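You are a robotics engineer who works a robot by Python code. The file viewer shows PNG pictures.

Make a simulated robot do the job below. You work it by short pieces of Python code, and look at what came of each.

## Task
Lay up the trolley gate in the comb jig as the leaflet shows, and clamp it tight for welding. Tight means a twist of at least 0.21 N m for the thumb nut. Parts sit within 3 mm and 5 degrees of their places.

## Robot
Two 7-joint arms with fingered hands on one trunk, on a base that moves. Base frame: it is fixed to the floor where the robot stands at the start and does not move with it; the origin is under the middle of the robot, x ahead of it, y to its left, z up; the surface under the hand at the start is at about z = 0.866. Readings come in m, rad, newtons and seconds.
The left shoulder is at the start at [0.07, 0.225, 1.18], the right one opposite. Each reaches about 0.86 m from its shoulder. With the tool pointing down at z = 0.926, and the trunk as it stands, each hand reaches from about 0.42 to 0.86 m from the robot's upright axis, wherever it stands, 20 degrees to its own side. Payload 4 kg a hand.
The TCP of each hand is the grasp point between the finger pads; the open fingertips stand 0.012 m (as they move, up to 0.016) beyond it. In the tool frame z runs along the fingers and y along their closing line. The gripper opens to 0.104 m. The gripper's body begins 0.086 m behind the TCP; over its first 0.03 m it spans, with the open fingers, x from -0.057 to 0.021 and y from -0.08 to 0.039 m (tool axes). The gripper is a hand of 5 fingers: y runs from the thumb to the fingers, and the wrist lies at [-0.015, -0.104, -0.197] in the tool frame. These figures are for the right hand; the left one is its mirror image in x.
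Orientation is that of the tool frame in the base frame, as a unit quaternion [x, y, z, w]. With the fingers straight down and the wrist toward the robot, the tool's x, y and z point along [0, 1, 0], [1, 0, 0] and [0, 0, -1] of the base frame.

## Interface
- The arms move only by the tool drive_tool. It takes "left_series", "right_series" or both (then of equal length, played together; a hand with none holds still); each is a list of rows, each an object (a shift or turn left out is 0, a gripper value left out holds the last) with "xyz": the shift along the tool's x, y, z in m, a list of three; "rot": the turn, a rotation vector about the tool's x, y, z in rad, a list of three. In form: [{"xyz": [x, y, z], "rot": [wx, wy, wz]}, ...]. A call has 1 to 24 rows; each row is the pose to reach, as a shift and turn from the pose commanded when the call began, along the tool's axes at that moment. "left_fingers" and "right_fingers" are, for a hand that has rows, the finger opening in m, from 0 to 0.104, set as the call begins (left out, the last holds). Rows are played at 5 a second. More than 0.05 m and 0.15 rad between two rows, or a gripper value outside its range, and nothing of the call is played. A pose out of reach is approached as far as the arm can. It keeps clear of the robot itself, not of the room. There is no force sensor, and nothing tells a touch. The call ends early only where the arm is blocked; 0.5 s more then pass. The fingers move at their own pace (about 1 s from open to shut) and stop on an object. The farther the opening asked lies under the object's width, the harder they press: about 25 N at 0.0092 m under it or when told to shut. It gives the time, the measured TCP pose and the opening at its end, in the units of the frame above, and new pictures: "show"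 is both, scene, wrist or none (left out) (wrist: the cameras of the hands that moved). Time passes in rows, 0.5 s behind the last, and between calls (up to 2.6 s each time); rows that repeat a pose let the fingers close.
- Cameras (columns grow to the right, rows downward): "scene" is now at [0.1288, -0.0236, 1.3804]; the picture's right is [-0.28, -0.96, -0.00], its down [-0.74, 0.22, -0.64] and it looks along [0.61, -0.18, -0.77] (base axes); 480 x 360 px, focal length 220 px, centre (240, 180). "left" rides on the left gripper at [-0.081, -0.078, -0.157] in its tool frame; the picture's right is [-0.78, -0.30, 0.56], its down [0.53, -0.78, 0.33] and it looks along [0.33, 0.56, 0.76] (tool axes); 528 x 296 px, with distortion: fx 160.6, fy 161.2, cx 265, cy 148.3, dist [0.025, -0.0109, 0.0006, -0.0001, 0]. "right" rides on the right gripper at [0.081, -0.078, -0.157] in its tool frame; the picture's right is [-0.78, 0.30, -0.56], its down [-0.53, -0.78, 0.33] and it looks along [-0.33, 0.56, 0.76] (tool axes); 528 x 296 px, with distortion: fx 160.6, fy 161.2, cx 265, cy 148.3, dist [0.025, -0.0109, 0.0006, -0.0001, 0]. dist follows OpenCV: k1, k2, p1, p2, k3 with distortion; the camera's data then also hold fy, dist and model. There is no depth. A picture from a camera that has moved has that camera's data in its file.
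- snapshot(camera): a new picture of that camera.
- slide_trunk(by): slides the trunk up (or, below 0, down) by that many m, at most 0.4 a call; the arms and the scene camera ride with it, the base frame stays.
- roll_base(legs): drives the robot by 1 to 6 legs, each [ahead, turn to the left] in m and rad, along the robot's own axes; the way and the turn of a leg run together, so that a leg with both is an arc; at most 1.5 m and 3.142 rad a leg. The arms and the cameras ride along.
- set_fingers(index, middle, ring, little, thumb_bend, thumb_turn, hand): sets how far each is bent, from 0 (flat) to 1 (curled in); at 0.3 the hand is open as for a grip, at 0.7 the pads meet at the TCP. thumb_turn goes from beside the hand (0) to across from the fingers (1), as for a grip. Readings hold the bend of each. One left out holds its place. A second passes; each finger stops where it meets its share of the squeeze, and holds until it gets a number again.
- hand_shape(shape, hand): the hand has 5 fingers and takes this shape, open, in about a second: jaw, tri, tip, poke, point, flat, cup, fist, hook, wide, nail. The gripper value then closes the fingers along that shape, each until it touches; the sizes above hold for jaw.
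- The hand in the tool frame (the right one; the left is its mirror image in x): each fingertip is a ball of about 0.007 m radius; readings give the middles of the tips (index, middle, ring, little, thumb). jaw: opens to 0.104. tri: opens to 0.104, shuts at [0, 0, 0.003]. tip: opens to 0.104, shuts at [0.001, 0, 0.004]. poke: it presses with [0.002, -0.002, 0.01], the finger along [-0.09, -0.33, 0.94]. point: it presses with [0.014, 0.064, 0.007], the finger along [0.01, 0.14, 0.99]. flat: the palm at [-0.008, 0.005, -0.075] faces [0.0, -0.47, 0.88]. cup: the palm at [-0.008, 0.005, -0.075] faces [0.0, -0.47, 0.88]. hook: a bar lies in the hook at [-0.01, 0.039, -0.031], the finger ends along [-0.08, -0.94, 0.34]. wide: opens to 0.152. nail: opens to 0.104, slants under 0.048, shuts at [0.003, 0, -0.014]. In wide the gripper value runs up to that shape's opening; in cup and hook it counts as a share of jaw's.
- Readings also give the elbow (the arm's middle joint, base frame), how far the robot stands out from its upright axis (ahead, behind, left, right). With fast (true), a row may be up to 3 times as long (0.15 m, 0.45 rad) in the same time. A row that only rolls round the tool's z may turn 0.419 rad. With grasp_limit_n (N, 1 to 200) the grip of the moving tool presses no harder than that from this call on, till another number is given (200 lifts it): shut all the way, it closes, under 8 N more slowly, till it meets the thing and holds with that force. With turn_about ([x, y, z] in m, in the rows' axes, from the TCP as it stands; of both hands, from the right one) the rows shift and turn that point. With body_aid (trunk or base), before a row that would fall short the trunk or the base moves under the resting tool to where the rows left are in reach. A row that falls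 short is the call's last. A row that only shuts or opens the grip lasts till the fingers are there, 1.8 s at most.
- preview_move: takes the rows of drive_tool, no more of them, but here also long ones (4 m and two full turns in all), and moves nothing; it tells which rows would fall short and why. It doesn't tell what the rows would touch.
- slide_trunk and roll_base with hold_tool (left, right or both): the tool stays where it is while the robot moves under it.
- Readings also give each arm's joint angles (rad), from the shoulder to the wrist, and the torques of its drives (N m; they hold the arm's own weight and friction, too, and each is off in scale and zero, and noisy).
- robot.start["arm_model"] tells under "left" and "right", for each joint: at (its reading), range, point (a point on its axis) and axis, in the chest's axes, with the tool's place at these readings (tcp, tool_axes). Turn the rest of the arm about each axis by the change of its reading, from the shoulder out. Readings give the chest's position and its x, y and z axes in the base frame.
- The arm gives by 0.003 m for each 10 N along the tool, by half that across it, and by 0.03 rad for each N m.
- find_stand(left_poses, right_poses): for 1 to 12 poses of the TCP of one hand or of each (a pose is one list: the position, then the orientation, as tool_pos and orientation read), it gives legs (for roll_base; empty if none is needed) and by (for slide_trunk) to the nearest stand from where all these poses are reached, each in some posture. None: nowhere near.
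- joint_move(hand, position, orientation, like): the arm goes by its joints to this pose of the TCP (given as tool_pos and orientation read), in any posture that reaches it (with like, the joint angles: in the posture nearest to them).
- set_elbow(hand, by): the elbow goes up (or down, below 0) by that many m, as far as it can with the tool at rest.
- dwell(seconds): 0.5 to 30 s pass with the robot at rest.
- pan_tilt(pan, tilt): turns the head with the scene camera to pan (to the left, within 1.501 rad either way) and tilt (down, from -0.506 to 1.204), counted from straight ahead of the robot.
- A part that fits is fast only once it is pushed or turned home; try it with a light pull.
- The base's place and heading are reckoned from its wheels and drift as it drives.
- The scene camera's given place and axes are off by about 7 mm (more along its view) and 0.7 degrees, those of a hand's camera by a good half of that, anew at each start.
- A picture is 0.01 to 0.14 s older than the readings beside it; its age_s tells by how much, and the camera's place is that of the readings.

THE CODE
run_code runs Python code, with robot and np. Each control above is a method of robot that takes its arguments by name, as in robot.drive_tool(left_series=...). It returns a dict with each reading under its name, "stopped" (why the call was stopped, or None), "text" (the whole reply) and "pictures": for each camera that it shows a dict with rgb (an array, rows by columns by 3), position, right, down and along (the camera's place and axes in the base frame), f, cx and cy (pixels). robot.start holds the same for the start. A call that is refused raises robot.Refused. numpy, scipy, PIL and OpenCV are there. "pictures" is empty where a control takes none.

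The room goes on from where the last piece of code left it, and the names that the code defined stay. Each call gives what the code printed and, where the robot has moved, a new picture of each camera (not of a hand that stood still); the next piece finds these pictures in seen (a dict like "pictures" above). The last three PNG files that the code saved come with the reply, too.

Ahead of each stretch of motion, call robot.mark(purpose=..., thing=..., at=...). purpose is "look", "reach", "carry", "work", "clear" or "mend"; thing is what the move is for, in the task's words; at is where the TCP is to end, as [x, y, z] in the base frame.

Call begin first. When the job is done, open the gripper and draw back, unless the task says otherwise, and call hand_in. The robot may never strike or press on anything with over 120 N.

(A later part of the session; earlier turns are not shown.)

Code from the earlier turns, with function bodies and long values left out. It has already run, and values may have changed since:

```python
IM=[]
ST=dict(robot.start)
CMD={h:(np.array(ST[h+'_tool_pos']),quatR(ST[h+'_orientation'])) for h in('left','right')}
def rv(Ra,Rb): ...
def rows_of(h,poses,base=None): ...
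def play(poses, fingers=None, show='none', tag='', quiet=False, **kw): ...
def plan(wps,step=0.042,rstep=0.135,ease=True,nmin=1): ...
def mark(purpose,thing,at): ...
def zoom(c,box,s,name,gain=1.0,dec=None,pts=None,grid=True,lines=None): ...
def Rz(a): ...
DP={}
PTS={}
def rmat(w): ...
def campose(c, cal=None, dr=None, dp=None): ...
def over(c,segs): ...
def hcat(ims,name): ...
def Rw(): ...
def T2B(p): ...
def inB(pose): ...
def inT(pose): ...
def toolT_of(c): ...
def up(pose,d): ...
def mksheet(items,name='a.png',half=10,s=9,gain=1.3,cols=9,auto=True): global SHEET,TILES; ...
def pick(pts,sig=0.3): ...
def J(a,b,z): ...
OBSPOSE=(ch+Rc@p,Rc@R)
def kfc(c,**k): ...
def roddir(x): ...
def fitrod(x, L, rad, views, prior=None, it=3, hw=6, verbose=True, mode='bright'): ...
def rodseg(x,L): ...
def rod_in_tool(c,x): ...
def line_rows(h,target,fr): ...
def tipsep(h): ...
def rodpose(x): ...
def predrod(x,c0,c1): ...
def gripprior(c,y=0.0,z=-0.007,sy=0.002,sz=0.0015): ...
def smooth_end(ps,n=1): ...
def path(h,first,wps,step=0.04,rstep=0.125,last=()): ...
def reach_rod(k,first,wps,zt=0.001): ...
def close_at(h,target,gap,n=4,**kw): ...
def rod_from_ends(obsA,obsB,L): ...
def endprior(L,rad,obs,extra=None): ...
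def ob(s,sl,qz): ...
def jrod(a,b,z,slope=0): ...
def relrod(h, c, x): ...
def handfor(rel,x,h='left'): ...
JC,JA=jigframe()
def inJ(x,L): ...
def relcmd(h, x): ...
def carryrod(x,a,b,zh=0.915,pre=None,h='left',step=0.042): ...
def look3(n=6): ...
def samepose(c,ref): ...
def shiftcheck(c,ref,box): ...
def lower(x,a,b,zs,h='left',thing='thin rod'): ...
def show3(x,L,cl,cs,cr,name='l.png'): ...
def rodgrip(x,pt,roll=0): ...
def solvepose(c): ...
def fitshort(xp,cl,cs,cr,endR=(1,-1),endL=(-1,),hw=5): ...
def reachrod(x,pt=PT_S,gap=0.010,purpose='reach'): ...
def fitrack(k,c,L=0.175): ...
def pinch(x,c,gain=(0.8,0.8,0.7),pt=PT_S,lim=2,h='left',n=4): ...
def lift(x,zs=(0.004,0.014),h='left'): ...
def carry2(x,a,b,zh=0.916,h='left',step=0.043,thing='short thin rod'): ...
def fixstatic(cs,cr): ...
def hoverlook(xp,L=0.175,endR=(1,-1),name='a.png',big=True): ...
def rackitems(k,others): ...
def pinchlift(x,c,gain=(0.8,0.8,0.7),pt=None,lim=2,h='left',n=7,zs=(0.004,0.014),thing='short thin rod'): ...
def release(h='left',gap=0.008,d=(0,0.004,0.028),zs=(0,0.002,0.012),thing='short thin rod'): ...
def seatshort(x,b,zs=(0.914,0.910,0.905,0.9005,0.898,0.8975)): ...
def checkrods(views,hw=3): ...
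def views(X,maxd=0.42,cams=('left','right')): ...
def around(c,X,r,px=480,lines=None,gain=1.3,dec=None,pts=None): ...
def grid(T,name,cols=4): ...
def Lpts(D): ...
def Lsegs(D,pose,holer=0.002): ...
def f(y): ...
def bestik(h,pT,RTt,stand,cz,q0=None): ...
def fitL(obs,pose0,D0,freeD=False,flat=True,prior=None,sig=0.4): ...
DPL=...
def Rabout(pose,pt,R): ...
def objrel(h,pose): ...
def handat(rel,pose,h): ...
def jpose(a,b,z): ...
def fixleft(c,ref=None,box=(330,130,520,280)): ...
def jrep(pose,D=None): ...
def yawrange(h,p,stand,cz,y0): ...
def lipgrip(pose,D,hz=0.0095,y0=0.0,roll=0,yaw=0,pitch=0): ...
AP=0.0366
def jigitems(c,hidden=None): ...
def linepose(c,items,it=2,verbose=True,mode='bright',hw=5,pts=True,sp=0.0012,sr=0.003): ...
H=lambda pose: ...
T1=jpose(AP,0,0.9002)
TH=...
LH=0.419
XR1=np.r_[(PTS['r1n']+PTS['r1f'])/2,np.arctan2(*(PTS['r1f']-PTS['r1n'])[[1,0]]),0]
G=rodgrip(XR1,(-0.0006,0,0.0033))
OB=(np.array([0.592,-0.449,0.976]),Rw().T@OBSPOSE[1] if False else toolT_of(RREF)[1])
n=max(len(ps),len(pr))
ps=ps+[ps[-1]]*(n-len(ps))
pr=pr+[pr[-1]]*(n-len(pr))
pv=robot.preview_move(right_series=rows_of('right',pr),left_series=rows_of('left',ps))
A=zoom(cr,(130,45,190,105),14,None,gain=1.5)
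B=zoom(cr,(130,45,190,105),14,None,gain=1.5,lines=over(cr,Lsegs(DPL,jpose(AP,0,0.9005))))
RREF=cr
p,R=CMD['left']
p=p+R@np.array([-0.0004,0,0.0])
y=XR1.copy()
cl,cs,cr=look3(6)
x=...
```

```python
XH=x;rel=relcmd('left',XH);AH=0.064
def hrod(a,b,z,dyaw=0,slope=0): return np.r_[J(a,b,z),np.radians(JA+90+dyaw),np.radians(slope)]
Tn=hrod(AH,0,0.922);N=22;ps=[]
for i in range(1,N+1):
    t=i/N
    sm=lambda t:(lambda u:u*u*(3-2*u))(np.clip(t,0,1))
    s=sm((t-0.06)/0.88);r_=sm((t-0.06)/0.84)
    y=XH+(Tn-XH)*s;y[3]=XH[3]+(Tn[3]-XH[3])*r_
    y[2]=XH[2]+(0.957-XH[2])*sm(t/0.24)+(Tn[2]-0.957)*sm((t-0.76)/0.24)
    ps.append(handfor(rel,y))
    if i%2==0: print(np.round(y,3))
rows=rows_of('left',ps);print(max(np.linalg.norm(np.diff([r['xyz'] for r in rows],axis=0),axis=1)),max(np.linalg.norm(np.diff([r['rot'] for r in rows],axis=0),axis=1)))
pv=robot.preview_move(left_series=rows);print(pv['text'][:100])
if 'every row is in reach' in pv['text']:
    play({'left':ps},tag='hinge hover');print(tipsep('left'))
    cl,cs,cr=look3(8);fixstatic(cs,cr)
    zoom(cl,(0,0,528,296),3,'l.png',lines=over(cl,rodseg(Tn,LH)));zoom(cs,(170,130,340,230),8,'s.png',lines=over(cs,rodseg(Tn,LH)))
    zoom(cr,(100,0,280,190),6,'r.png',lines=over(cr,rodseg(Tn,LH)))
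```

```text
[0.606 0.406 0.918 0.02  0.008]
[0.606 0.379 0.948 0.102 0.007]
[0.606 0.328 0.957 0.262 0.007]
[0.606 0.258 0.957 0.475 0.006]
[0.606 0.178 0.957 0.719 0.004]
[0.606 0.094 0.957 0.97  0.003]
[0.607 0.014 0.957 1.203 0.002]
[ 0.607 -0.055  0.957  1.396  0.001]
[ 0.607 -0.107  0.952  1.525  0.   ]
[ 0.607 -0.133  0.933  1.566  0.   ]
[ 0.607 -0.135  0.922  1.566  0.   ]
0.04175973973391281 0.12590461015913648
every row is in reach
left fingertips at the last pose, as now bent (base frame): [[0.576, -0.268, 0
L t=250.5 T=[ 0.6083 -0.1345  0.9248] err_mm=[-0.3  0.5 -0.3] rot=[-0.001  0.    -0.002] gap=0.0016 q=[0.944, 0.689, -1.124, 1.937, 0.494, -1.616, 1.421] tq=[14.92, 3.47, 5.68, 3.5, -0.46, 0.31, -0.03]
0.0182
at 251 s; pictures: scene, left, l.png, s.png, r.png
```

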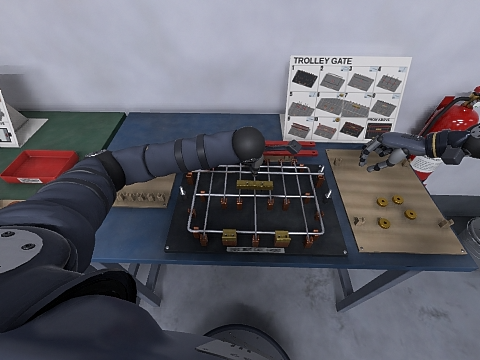

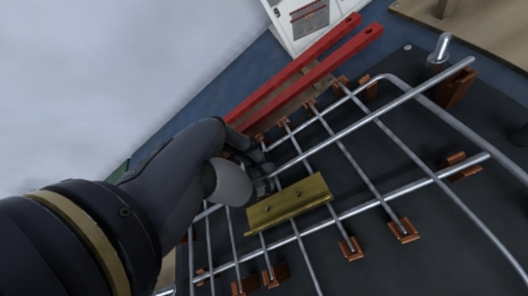

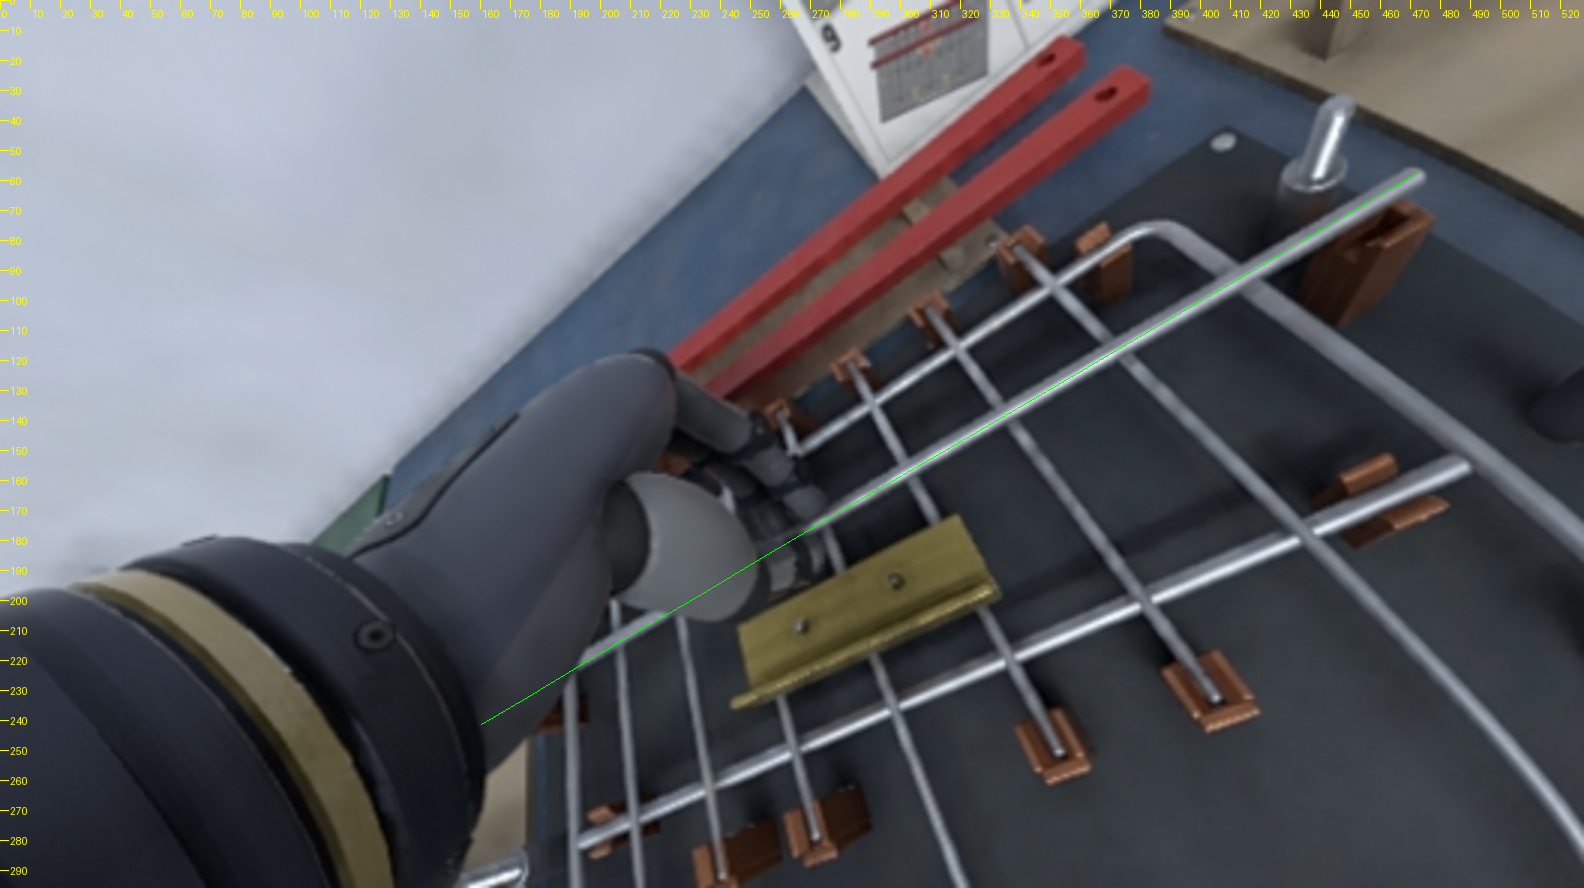

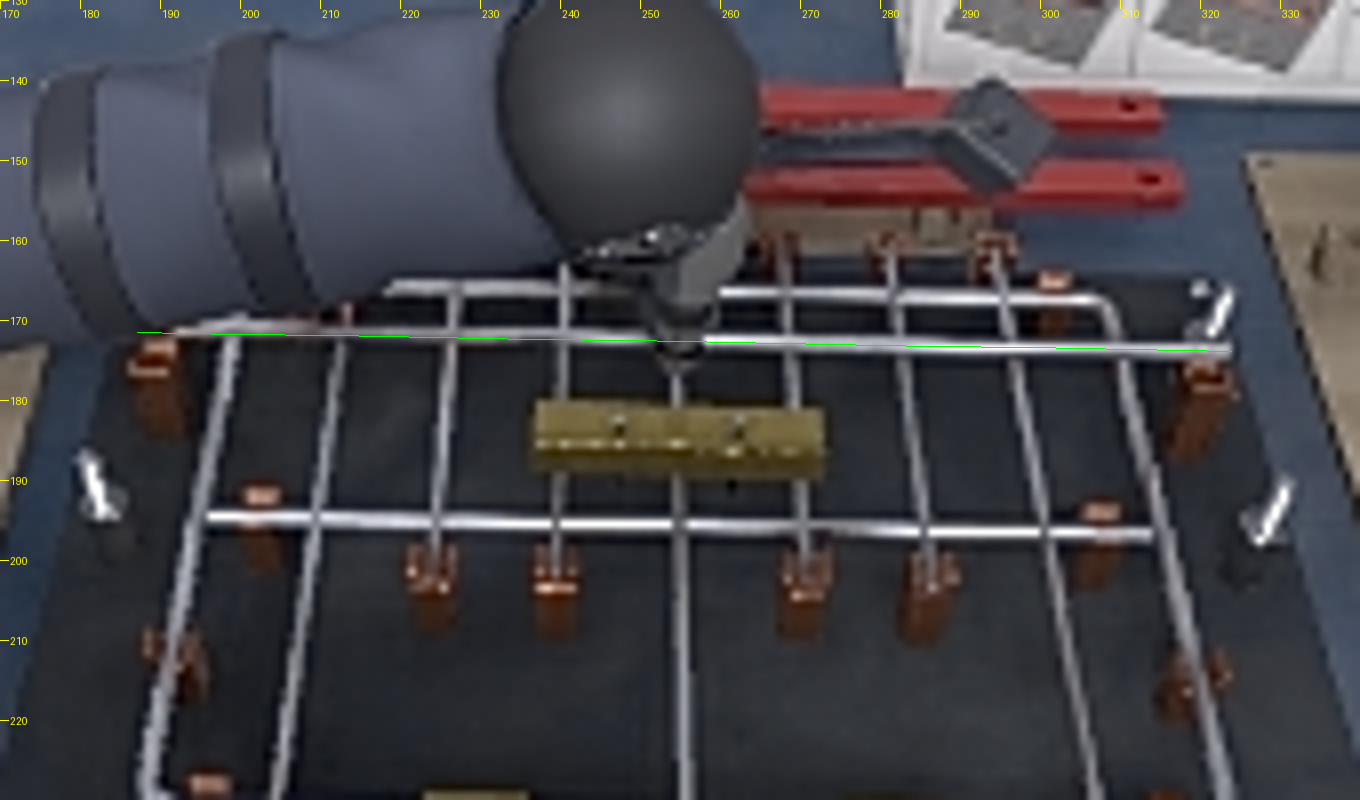

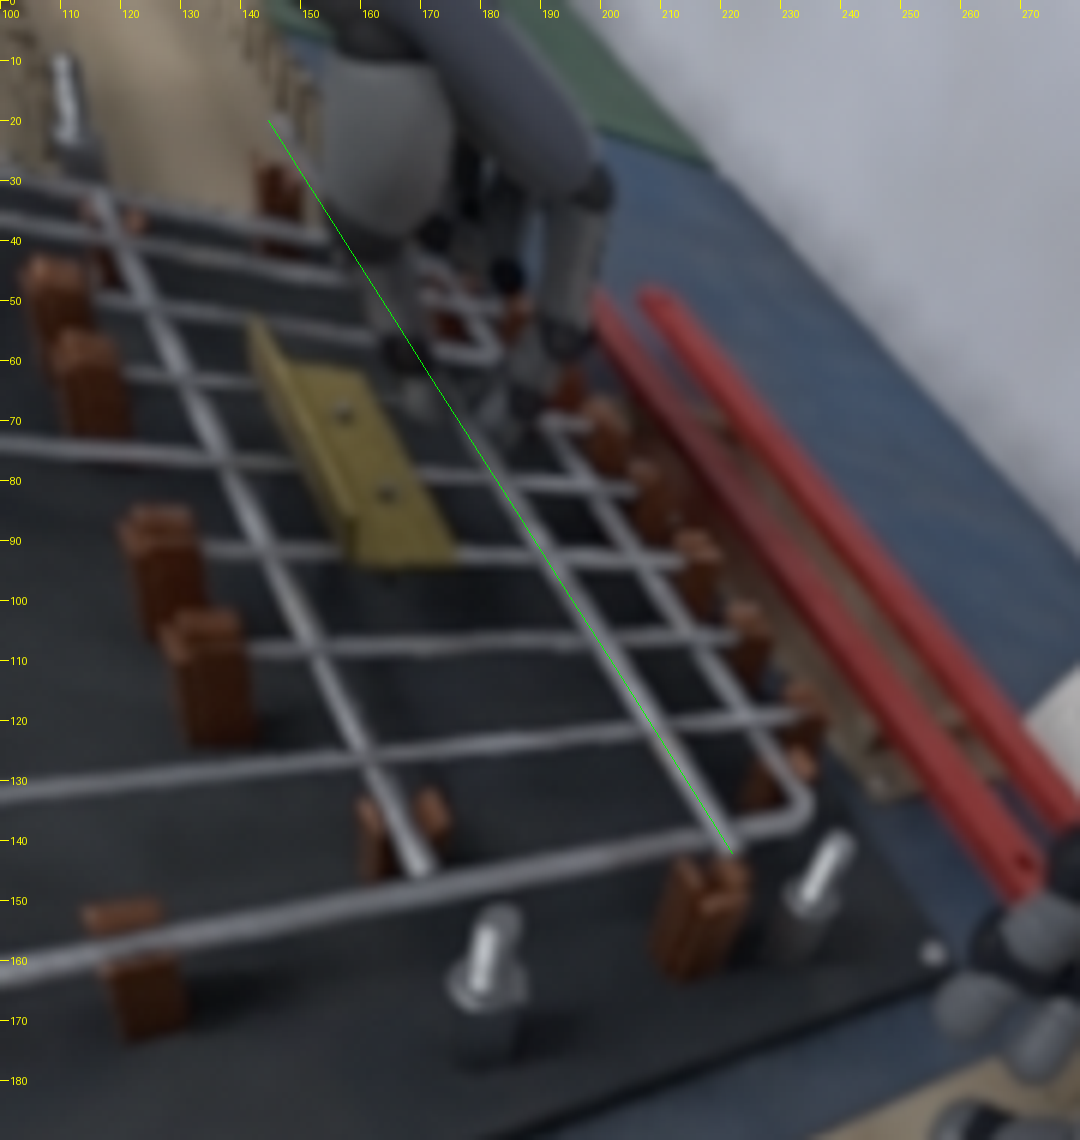

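```python
its=jigitems(cl)
mksheet([(cl,'sBR stBR hAR hBR pinL pinR')],'b.png',half=9,s=9,cols=13)
linepose(cl,its,pts=False)
x=fitrod(Tn,LH,0.003,[(cl,[(-0.17,-0.02),(0.085,0.12)],[-1]),(cs,[(-0.17,-0.02),(0.03,0.15)],[-1]),(cr,[(-0.17,-0.04),(0.17,0.2)],[1])],it=3,hw=5);print(inJ(x,LH),rod_in_tool(cl,x))
def hp(sg,z=0.908,b0=0.2125):
    P=[J(AH+da,sg*b,z) for da,b in((-0.007,0.197),(-0.007,b0),(0.007,b0),(0.007,0.197))];return list(zip(P[:-1],P[1:]))
X=J(AH,-0.205,0.905)
grid([around(c,X,0.02,620,lines=over(c,hp(-1)+(rodseg(x,LH) if c['id']>250 else []))) for c in(cl,cr,IM[200])]+[around(IM[i],J(AH,0.205,0.905),0.02,620,lines=over(IM[i],hp(1))) for i in(138,229,237)],'a.png',cols=3)
```

```text
253 dp [ 0.8  0.5  0.2 -1.2 -0.9  1.6] lines [(11, -0.3), (6, 0.07), (6, 0.13), (10, 0.34), (6, 0.31), (4, -0.15), (7, -0.28), (32, -0.05)] pts []
  lines [(253, 22, 0.11, 0.19), (254, 33, 0.0, 0.14), (255, 19, -0.18, 0.55)] ends [(253, -1, -0.01), (254, -1, 0.04), (255, 1, -0.01)]
('ends J', array([  66.4, -209.7,  919.5]), array([ 67.2, 209.3, 921.2]), 'centre', array([ 66.8,  -0.2, 920.3])) (array([-0.0008, -0.0002,  0.0051]), array([ 0.9985, -0.0053, -0.0541]))
at 251 s; pictures: b.png, a.png
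```

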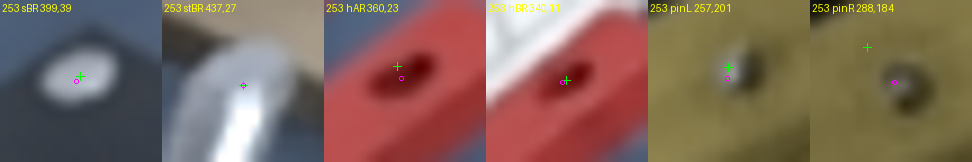

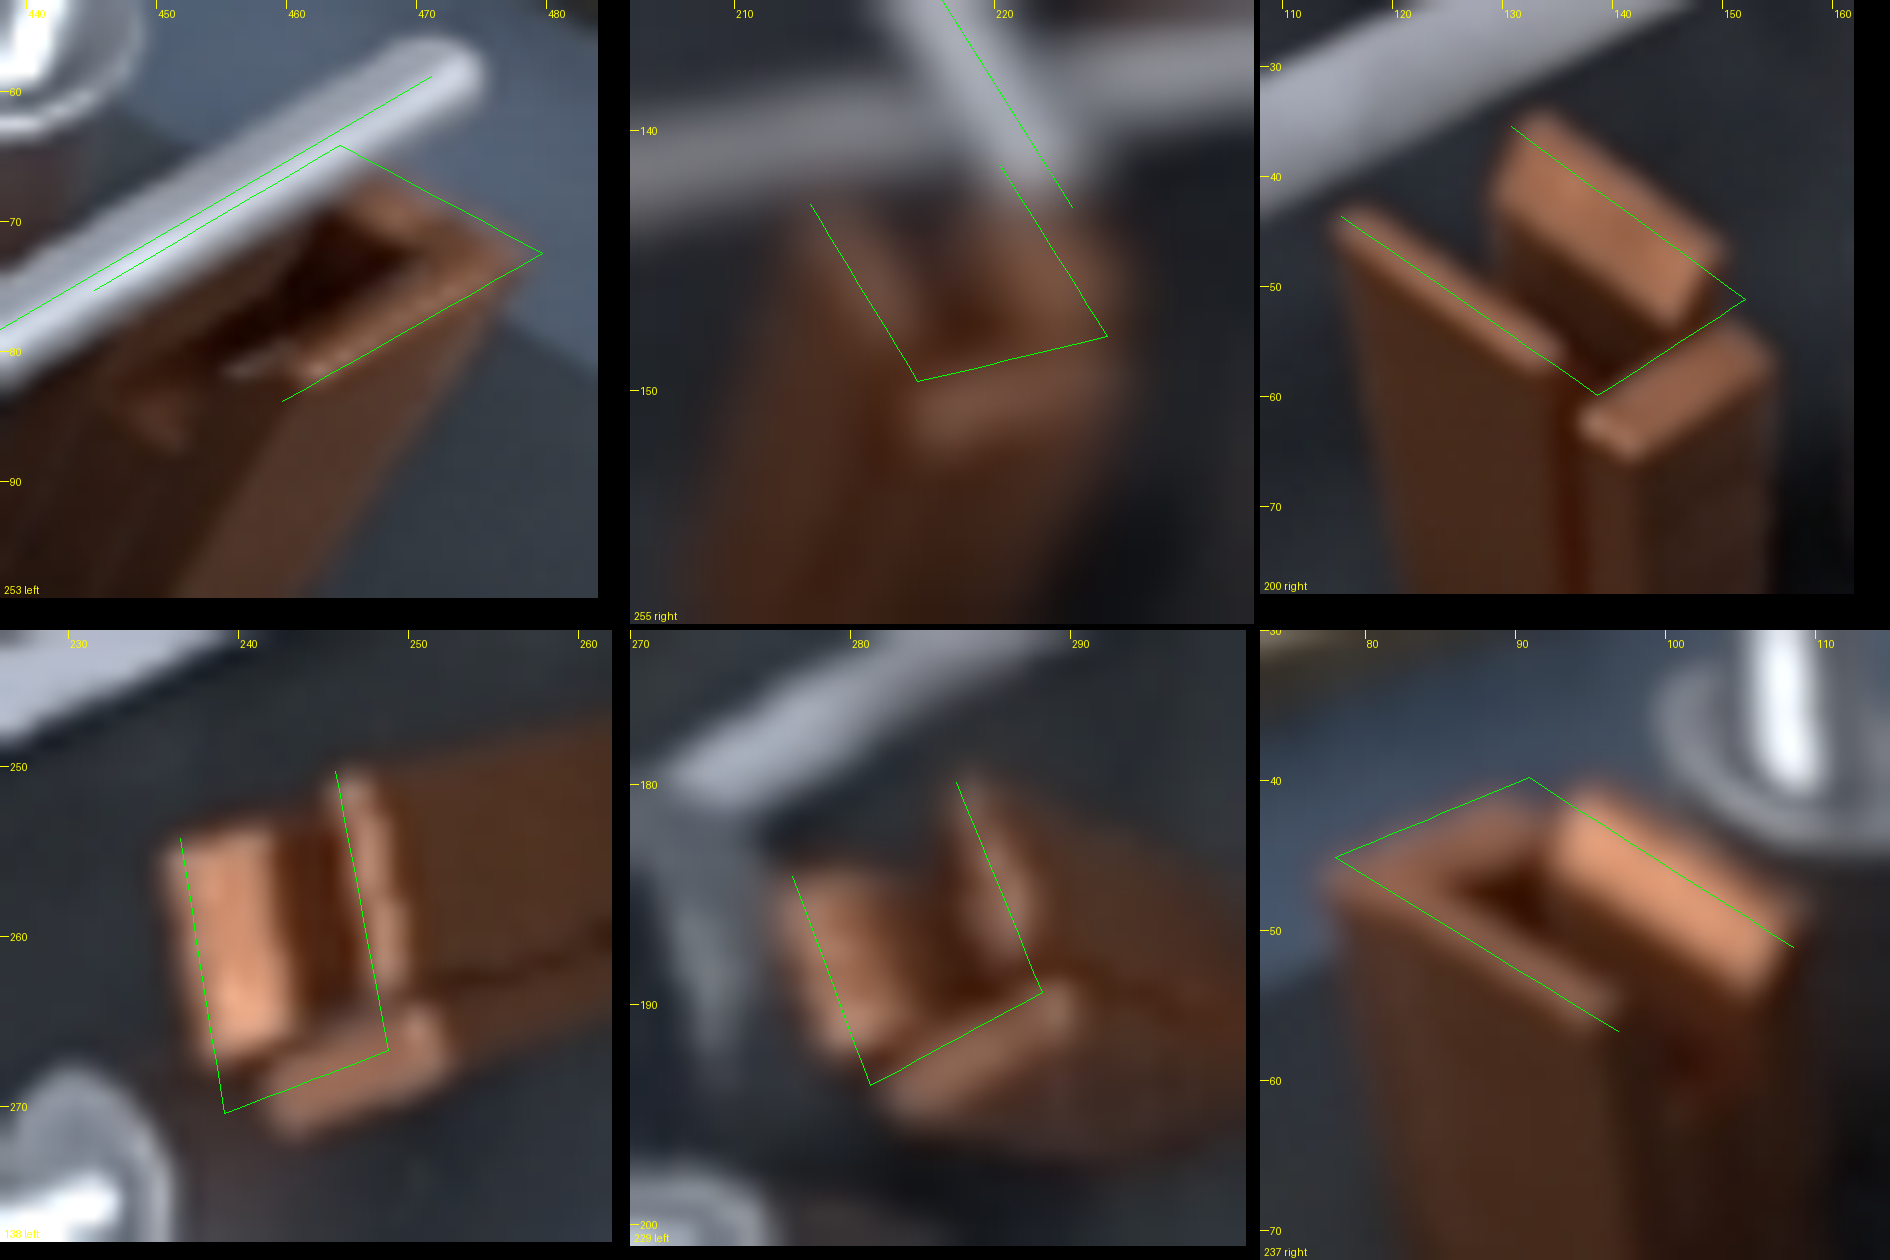

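```python
pick([(78,74),(250,76),(404,76),(568,78)],0.5);linepose(cl,its)
x=fitrod(x,LH,0.003,[(cl,[(-0.17,-0.02),(0.085,0.12)],[-1]),(cs,[(-0.17,-0.02),(0.03,0.15)],[-1]),(cr,[(-0.17,-0.04)],[1])],it=3,hw=5,prior=gripprior(cl,0,0.003,0.0004,0.001));print(inJ(x,LH),rod_in_tool(cl,x))
rel=relcmd('left',x);Tn=hrod(AH,0,0.9095);ps=[]
for s,z in((0.5,0.9195),(1,0.916),(1,0.9125),(1,0.9103),(1,0.9095)):
    y=x+(Tn-x)*s;y[2]=z;ps.append(handfor(rel,y))
play({'left':ps},tag='hinge low');print(tipsep('left'))
cl,cs,cr=look3(8);fixstatic(cs,cr);linepose(cl,its,pts=False)
x=fitrod(Tn,LH,0.003,[(cl,[(-0.17,-0.02),(0.085,0.12)],[-1]),(cs,[(-0.17,-0.02),(0.03,0.15)],[]),(cr,[(-0.17,-0.04)],[])],it=3,hw=5,prior=gripprior(cl,0,0.003,0.0004,0.001));print(inJ(x,LH),rod_in_tool(cl,x))
grid([around(c,J(AH,-0.205,0.905),0.02,600,lines=over(c,rodseg(x,LH))) for c in(cl,cr,cs)]+[around(c,J(AH,0.205,0.905),0.03,600,lines=over(c,rodseg(x,LH))) for c in(cr,cs)]+[around(cr,J(AH,0,0.905),0.04,600)],'a.png',cols=3)
```

```text
253 dp [ 0.8  0.  -0.2  1.5  0.9 -0.4] lines [(11, -0.49), (6, 0.11), (5, 0.16), (10, 0.4), (6, 0.48), (4, -0.05), (7, -0.24), (31, -0.36)] pts [[0.5, 0.5], [0.4, 0.6], [0.2, -0.1], [-0.3, 0.2]]
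  lines [(253, 22, -0.06, 0.2), (254, 33, -0.06, 0.12), (255, 16, 0.07, 0.35)] ends [(253, -1, 0.03), (254, -1, -0.15), (255, 1, 0.01)]
('ends J', array([  65. , -208.7,  920.2]), array([ 68.2, 210.3, 921.5]), 'centre', array([ 66.6,   0.8, 920.8])) (array([ 0.0004, -0.0003,  0.0042]), array([ 0.9987, -0.002 , -0.0504]))
L t=251.9 T=[ 0.6065 -0.1357  0.9141] err_mm=[0.5 0.1 0.3] rot=[ 0.001  0.002 -0.001] gap=0.0016 q=[0.925, 0.681, -1.134, 1.929, 0.469, -1.607, 1.436] tq=[14.91, 2.82, 5.51, 3.2, -0.45, 0.31, -0.07]
0.0182
256 dp [ 0.8 -0.2  0.2 -1.1 -1.4  1.9] lines [(11, -0.25), (6, -0.28), (5, 0.33), (10, 0.34), (7, 0.32), (7, -0.33), (30, -0.06)] pts []
  lines [(256, 22, 0.03, 0.15), (257, 33, -0.06, 0.15), (258, 16, -0.14, 0.24)] ends [(256, -1, -0.0)]
('ends J', array([  66.6, -210.9,  907.8]), array([ 62.9, 208.1, 911.1]), 'centre', array([ 64.7,  -1.4, 909.4])) (array([-0.0007, -0.0002,  0.0047]), array([ 0.9983, -0.0083, -0.0579]))
at 252 s; pictures: scene, left, a.png
```

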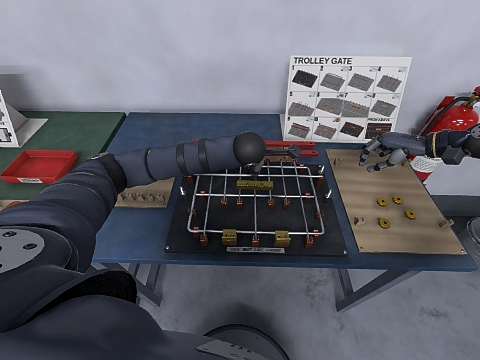

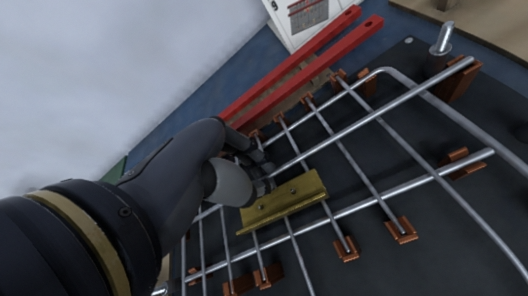

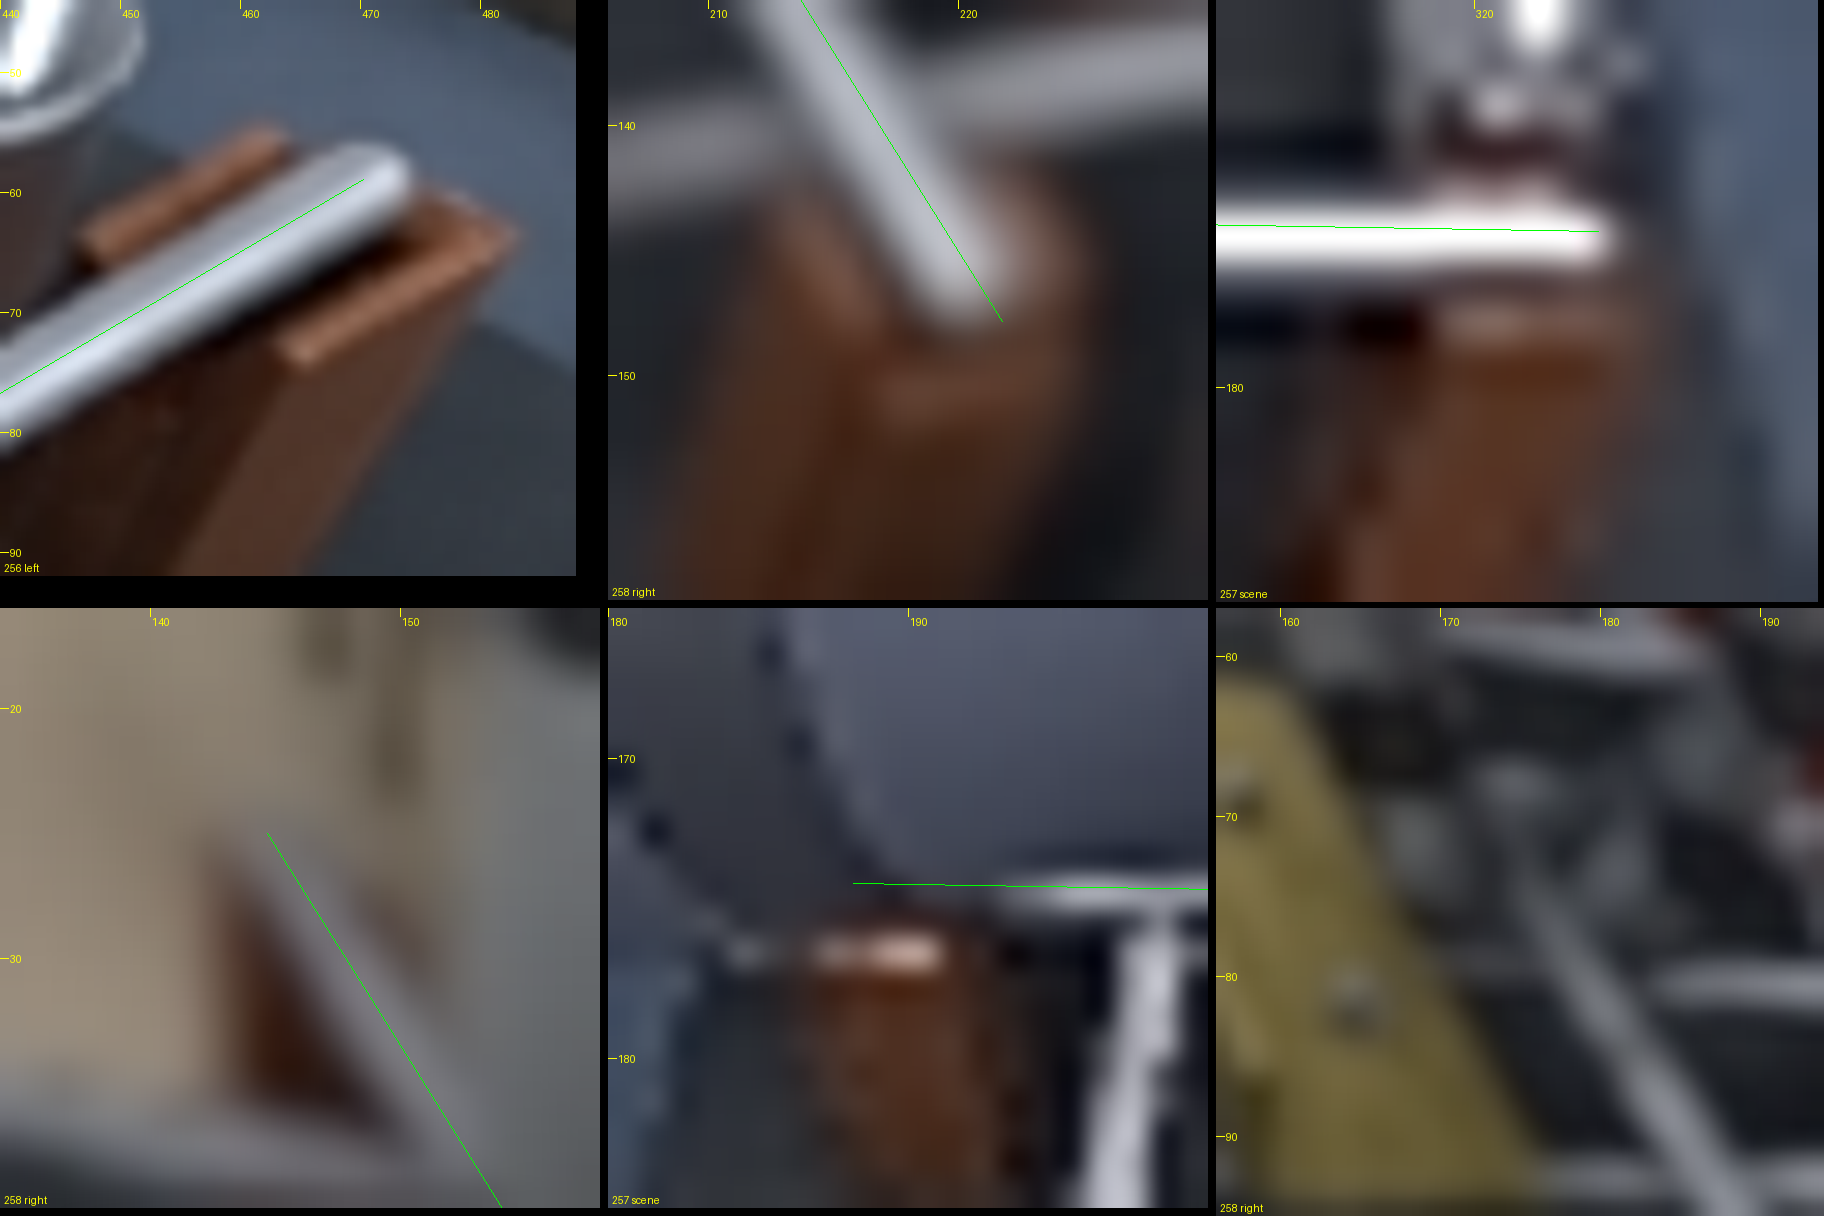

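```python
release('left',gap=0.010,d=(0.0,0.008,0.040),zs=(-0.0005,0.002,0.016),thing='hinge rod')
cl,cs,cr=look3(8);fixstatic(cs,cr);linepose(cl,its,pts=False)
x=fitrod(hrod(AH,0,0.9012),LH,0.003,[(cl,[(-0.17,-0.02)],[]),(cs,[(-0.17,0.17)],[]),(cr,[(-0.17,0.17)],[])],it=3,hw=4);print(inJ(x,LH))
grid([around(c,J(AH,-0.205,0.905),0.02,600,lines=over(c,rodseg(hrod(AH,0,0.9012),LH))) for c in(cl,cr,cs)]+[around(c,J(AH,0.205,0.905),0.03,600,lines=over(c,rodseg(hrod(AH,0,0.9012),LH))) for c in(cr,cs)]+[around(cr,J(AH,0,0.905),0.06,600)],'a.png',cols=3)
print({k:v for k,v in ST.items() if 'stand' in k or 'robot' in k or 'head' in k or 'chest' in k})
```

```text
L t=253.8 T=[ 0.6063 -0.1247  0.9551] err_mm=[0.3 3.1 1.3] rot=[ 0.001 -0.001  0.001] gap=0.009 q=[0.983, 0.716, -1.093, 1.988, 0.548, -1.676, 1.415] tq=[14.86, 3.29, 5.62, 2.97, -0.27, 0.13, -0.11]
259 dp [ 1.   0.1  0.  -0.9 -0.5  0.5] lines [(13, -0.25), (10, 0.05), (5, 0.17), (10, 0.31), (7, 0.27), (4, -0.35), (5, -0.23), (33, -0.08)] pts []
  lines [(259, 18, 0.03, 0.17), (260, 42, -0.05, 0.12), (261, 42, 0.06, 0.32)] ends []
('ends J', array([  65.7, -209.5,  899.3]), array([ 65.4, 209.5, 900.4]), 'centre', array([ 65.5,   0. , 899.8]))
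{'robot x, y, heading': [0.0205, -0.092, -0.603], 'stands out': [0.728, 0.27, 0.503, 0.458], 'chest position': [0.0186, -0.0868, 1.225], 'chest axes': [[0.8243, -0.5662, 0.0001], [0.5662, 0.8243, -0.0002], [0.0001, 0.0002, 1.0]], 'head pan, tilt': [0.421, 0.881]}
at 254 s; pictures: scene, left, a.png
```

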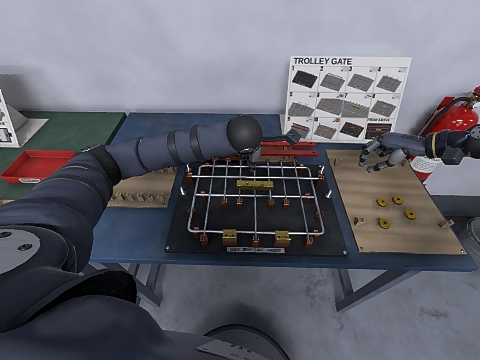

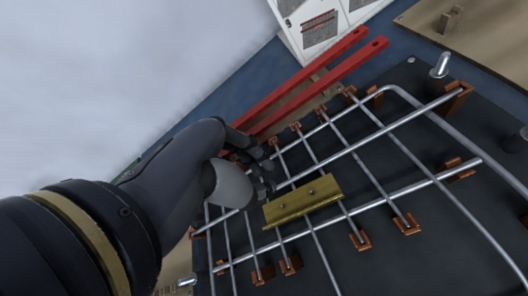

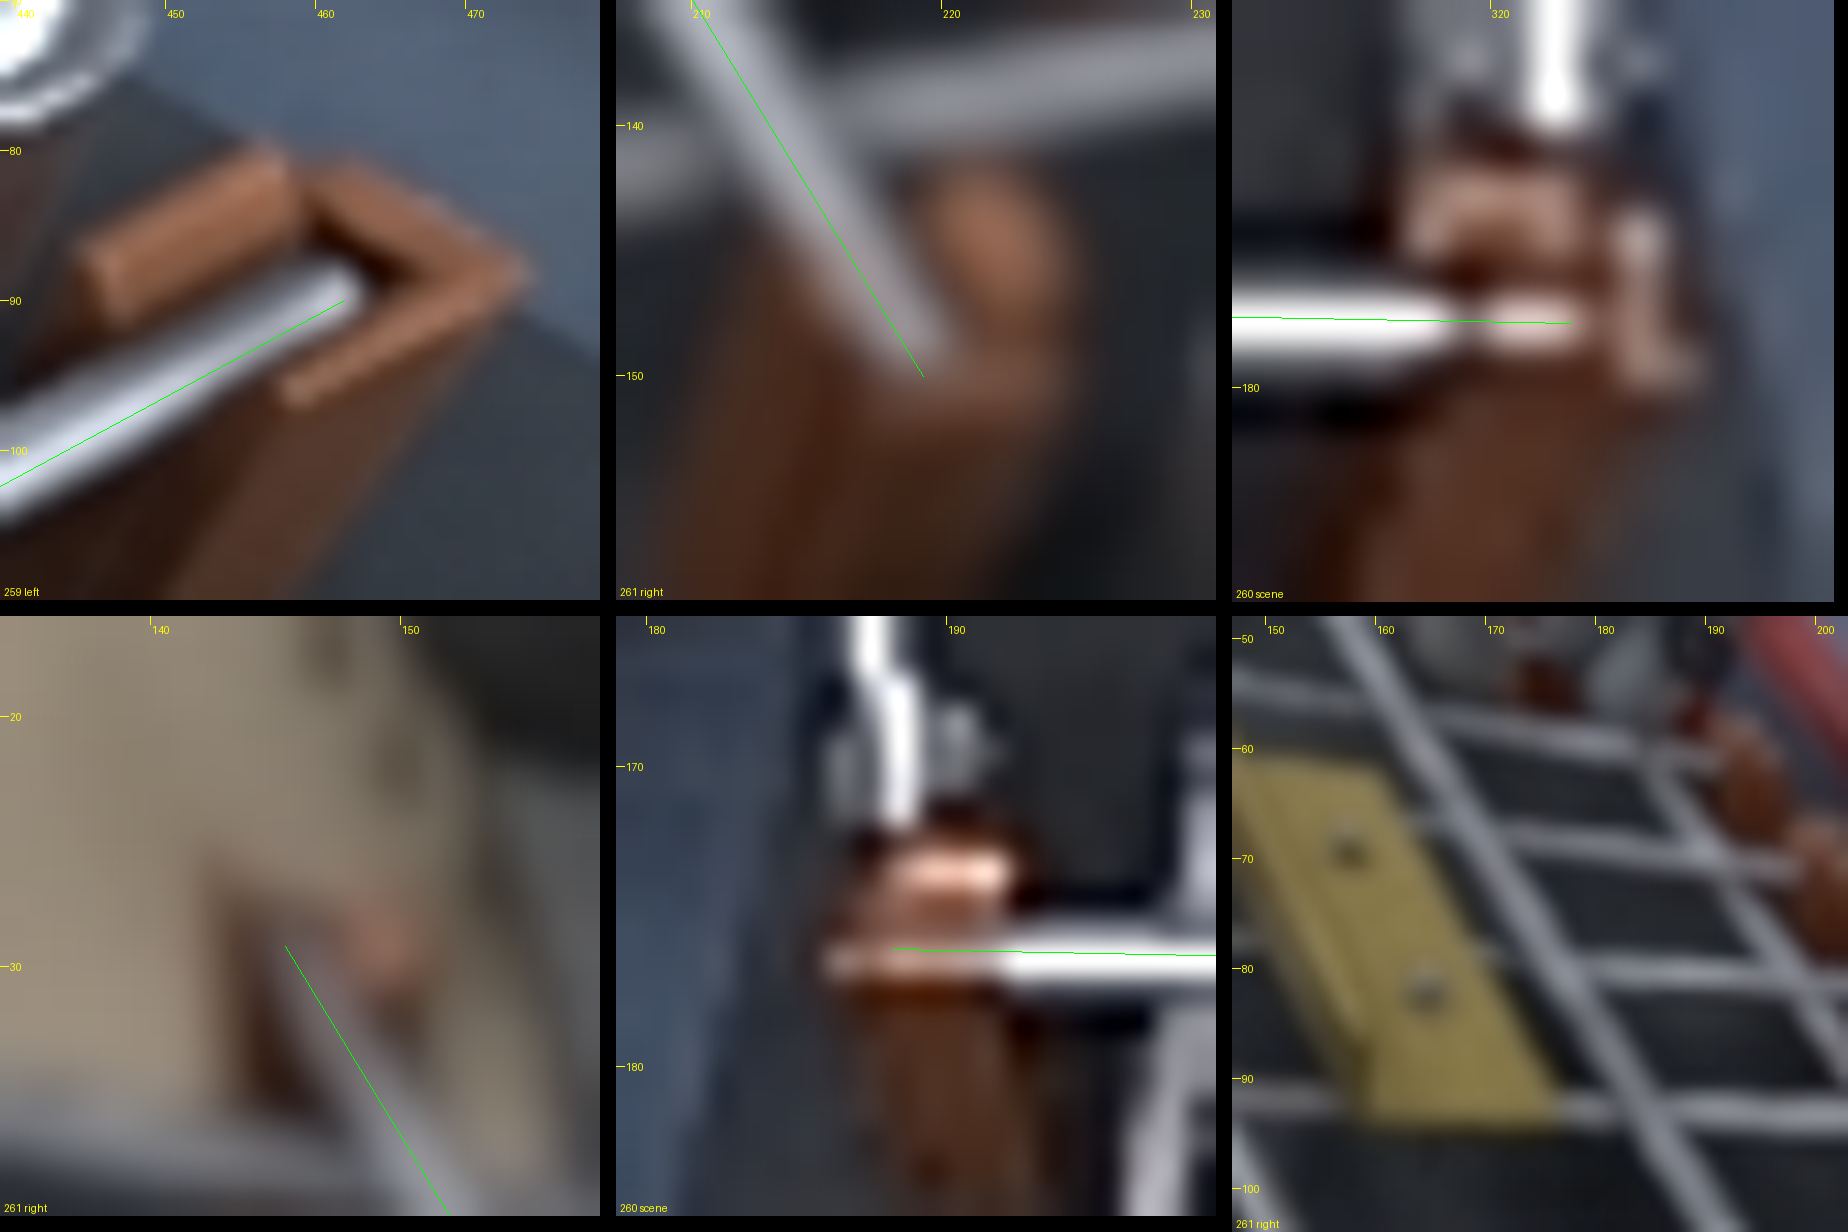

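```python
def circ(o,r,R=np.eye(3),n=14):
    P=[o+R@np.array([r*np.cos(t),r*np.sin(t),0]) for t in np.linspace(0,2*np.pi,n+1)];return list(zip(P[:-1],P[1:]))
def barsegs(pose,D):
    L,w,t,hs,hr=D;o,R=pose;S=[]
    C=lambda x,y,z:o+R@np.array([x*w/2,y*L/2,z*t])
    for z in(0,-1): S+=[(C(-1,-1,z),C(1,-1,z)),(C(1,-1,z),C(1,1,z)),(C(1,1,z),C(-1,1,z)),(C(-1,1,z),C(-1,-1,z))]
    S+=[(C(x,y,0),C(x,y,-1)) for x in(-1,1) for y in(-1,1)]
    for y in(-1,1): S+=circ(o+R@[0,y*hs/2,0],hr,R)
    return S
def barpose(k):
    a,b=PTS['h'+k+'L'],PTS['h'+k+'R'];d=a-b;return ((a+b)/2,Rz(np.degrees(np.arctan2(-d[0],d[1]))))
BAp,BBp=barpose('A'),barpose('B');print(BAp[0],BBp[0],np.linalg.norm(PTS['hAL']-PTS['hAR']))
DB=np.array([0.452,0.018,0.012,0.4288,0.0045])
for i in(200,202,231,234): 
    if i not in DP: pass
T=[around(IM[i],PTS['hAR']+[0.02,0,-0.005],0.045,620,lines=over(IM[i],barsegs(BAp,DB)+barsegs(BBp,DB))) for i in(253,231,234)]+[around(IM[i],PTS['hAL']+[0.02,0,-0.005],0.045,620,lines=over(IM[i],barsegs(BAp,DB)+barsegs(BBp,DB))) for i in(237,229,134)]
grid(T,'a.png',cols=3)
def studsegs(p,z0=0.8995): return circ(p,0.004)+circ(np.r_[p[:2],z0],0.009)+circ(np.r_[p[:2],z0],0.004)
T=[around(IM[i],PTS[n]-[0,0,0.015],0.03,620,lines=over(IM[i],studsegs(PTS[n]))) for i,n in((200,'stFR'),(253,'stBR'),(243,'stFL'))]
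def nutsegs(p,r=0.015,t=0.008): return circ(p,r)+circ(p-[0,0,t],r)+circ(p,0.004)
T+=[around(IM[i],PTS[n]-[0,0,0.005],0.03,620,lines=over(IM[i],nutsegs(PTS[n]))) for i,n in((112,'n4'),(214,'n1'),(18,'n4'))]
grid(T,'b.png',cols=3)
```

```text
[ 0.7469 -0.1357  0.8819] [ 0.7973 -0.136   0.8819] 0.4295001160131958
at 254 s; pictures: a.png, b.png
```

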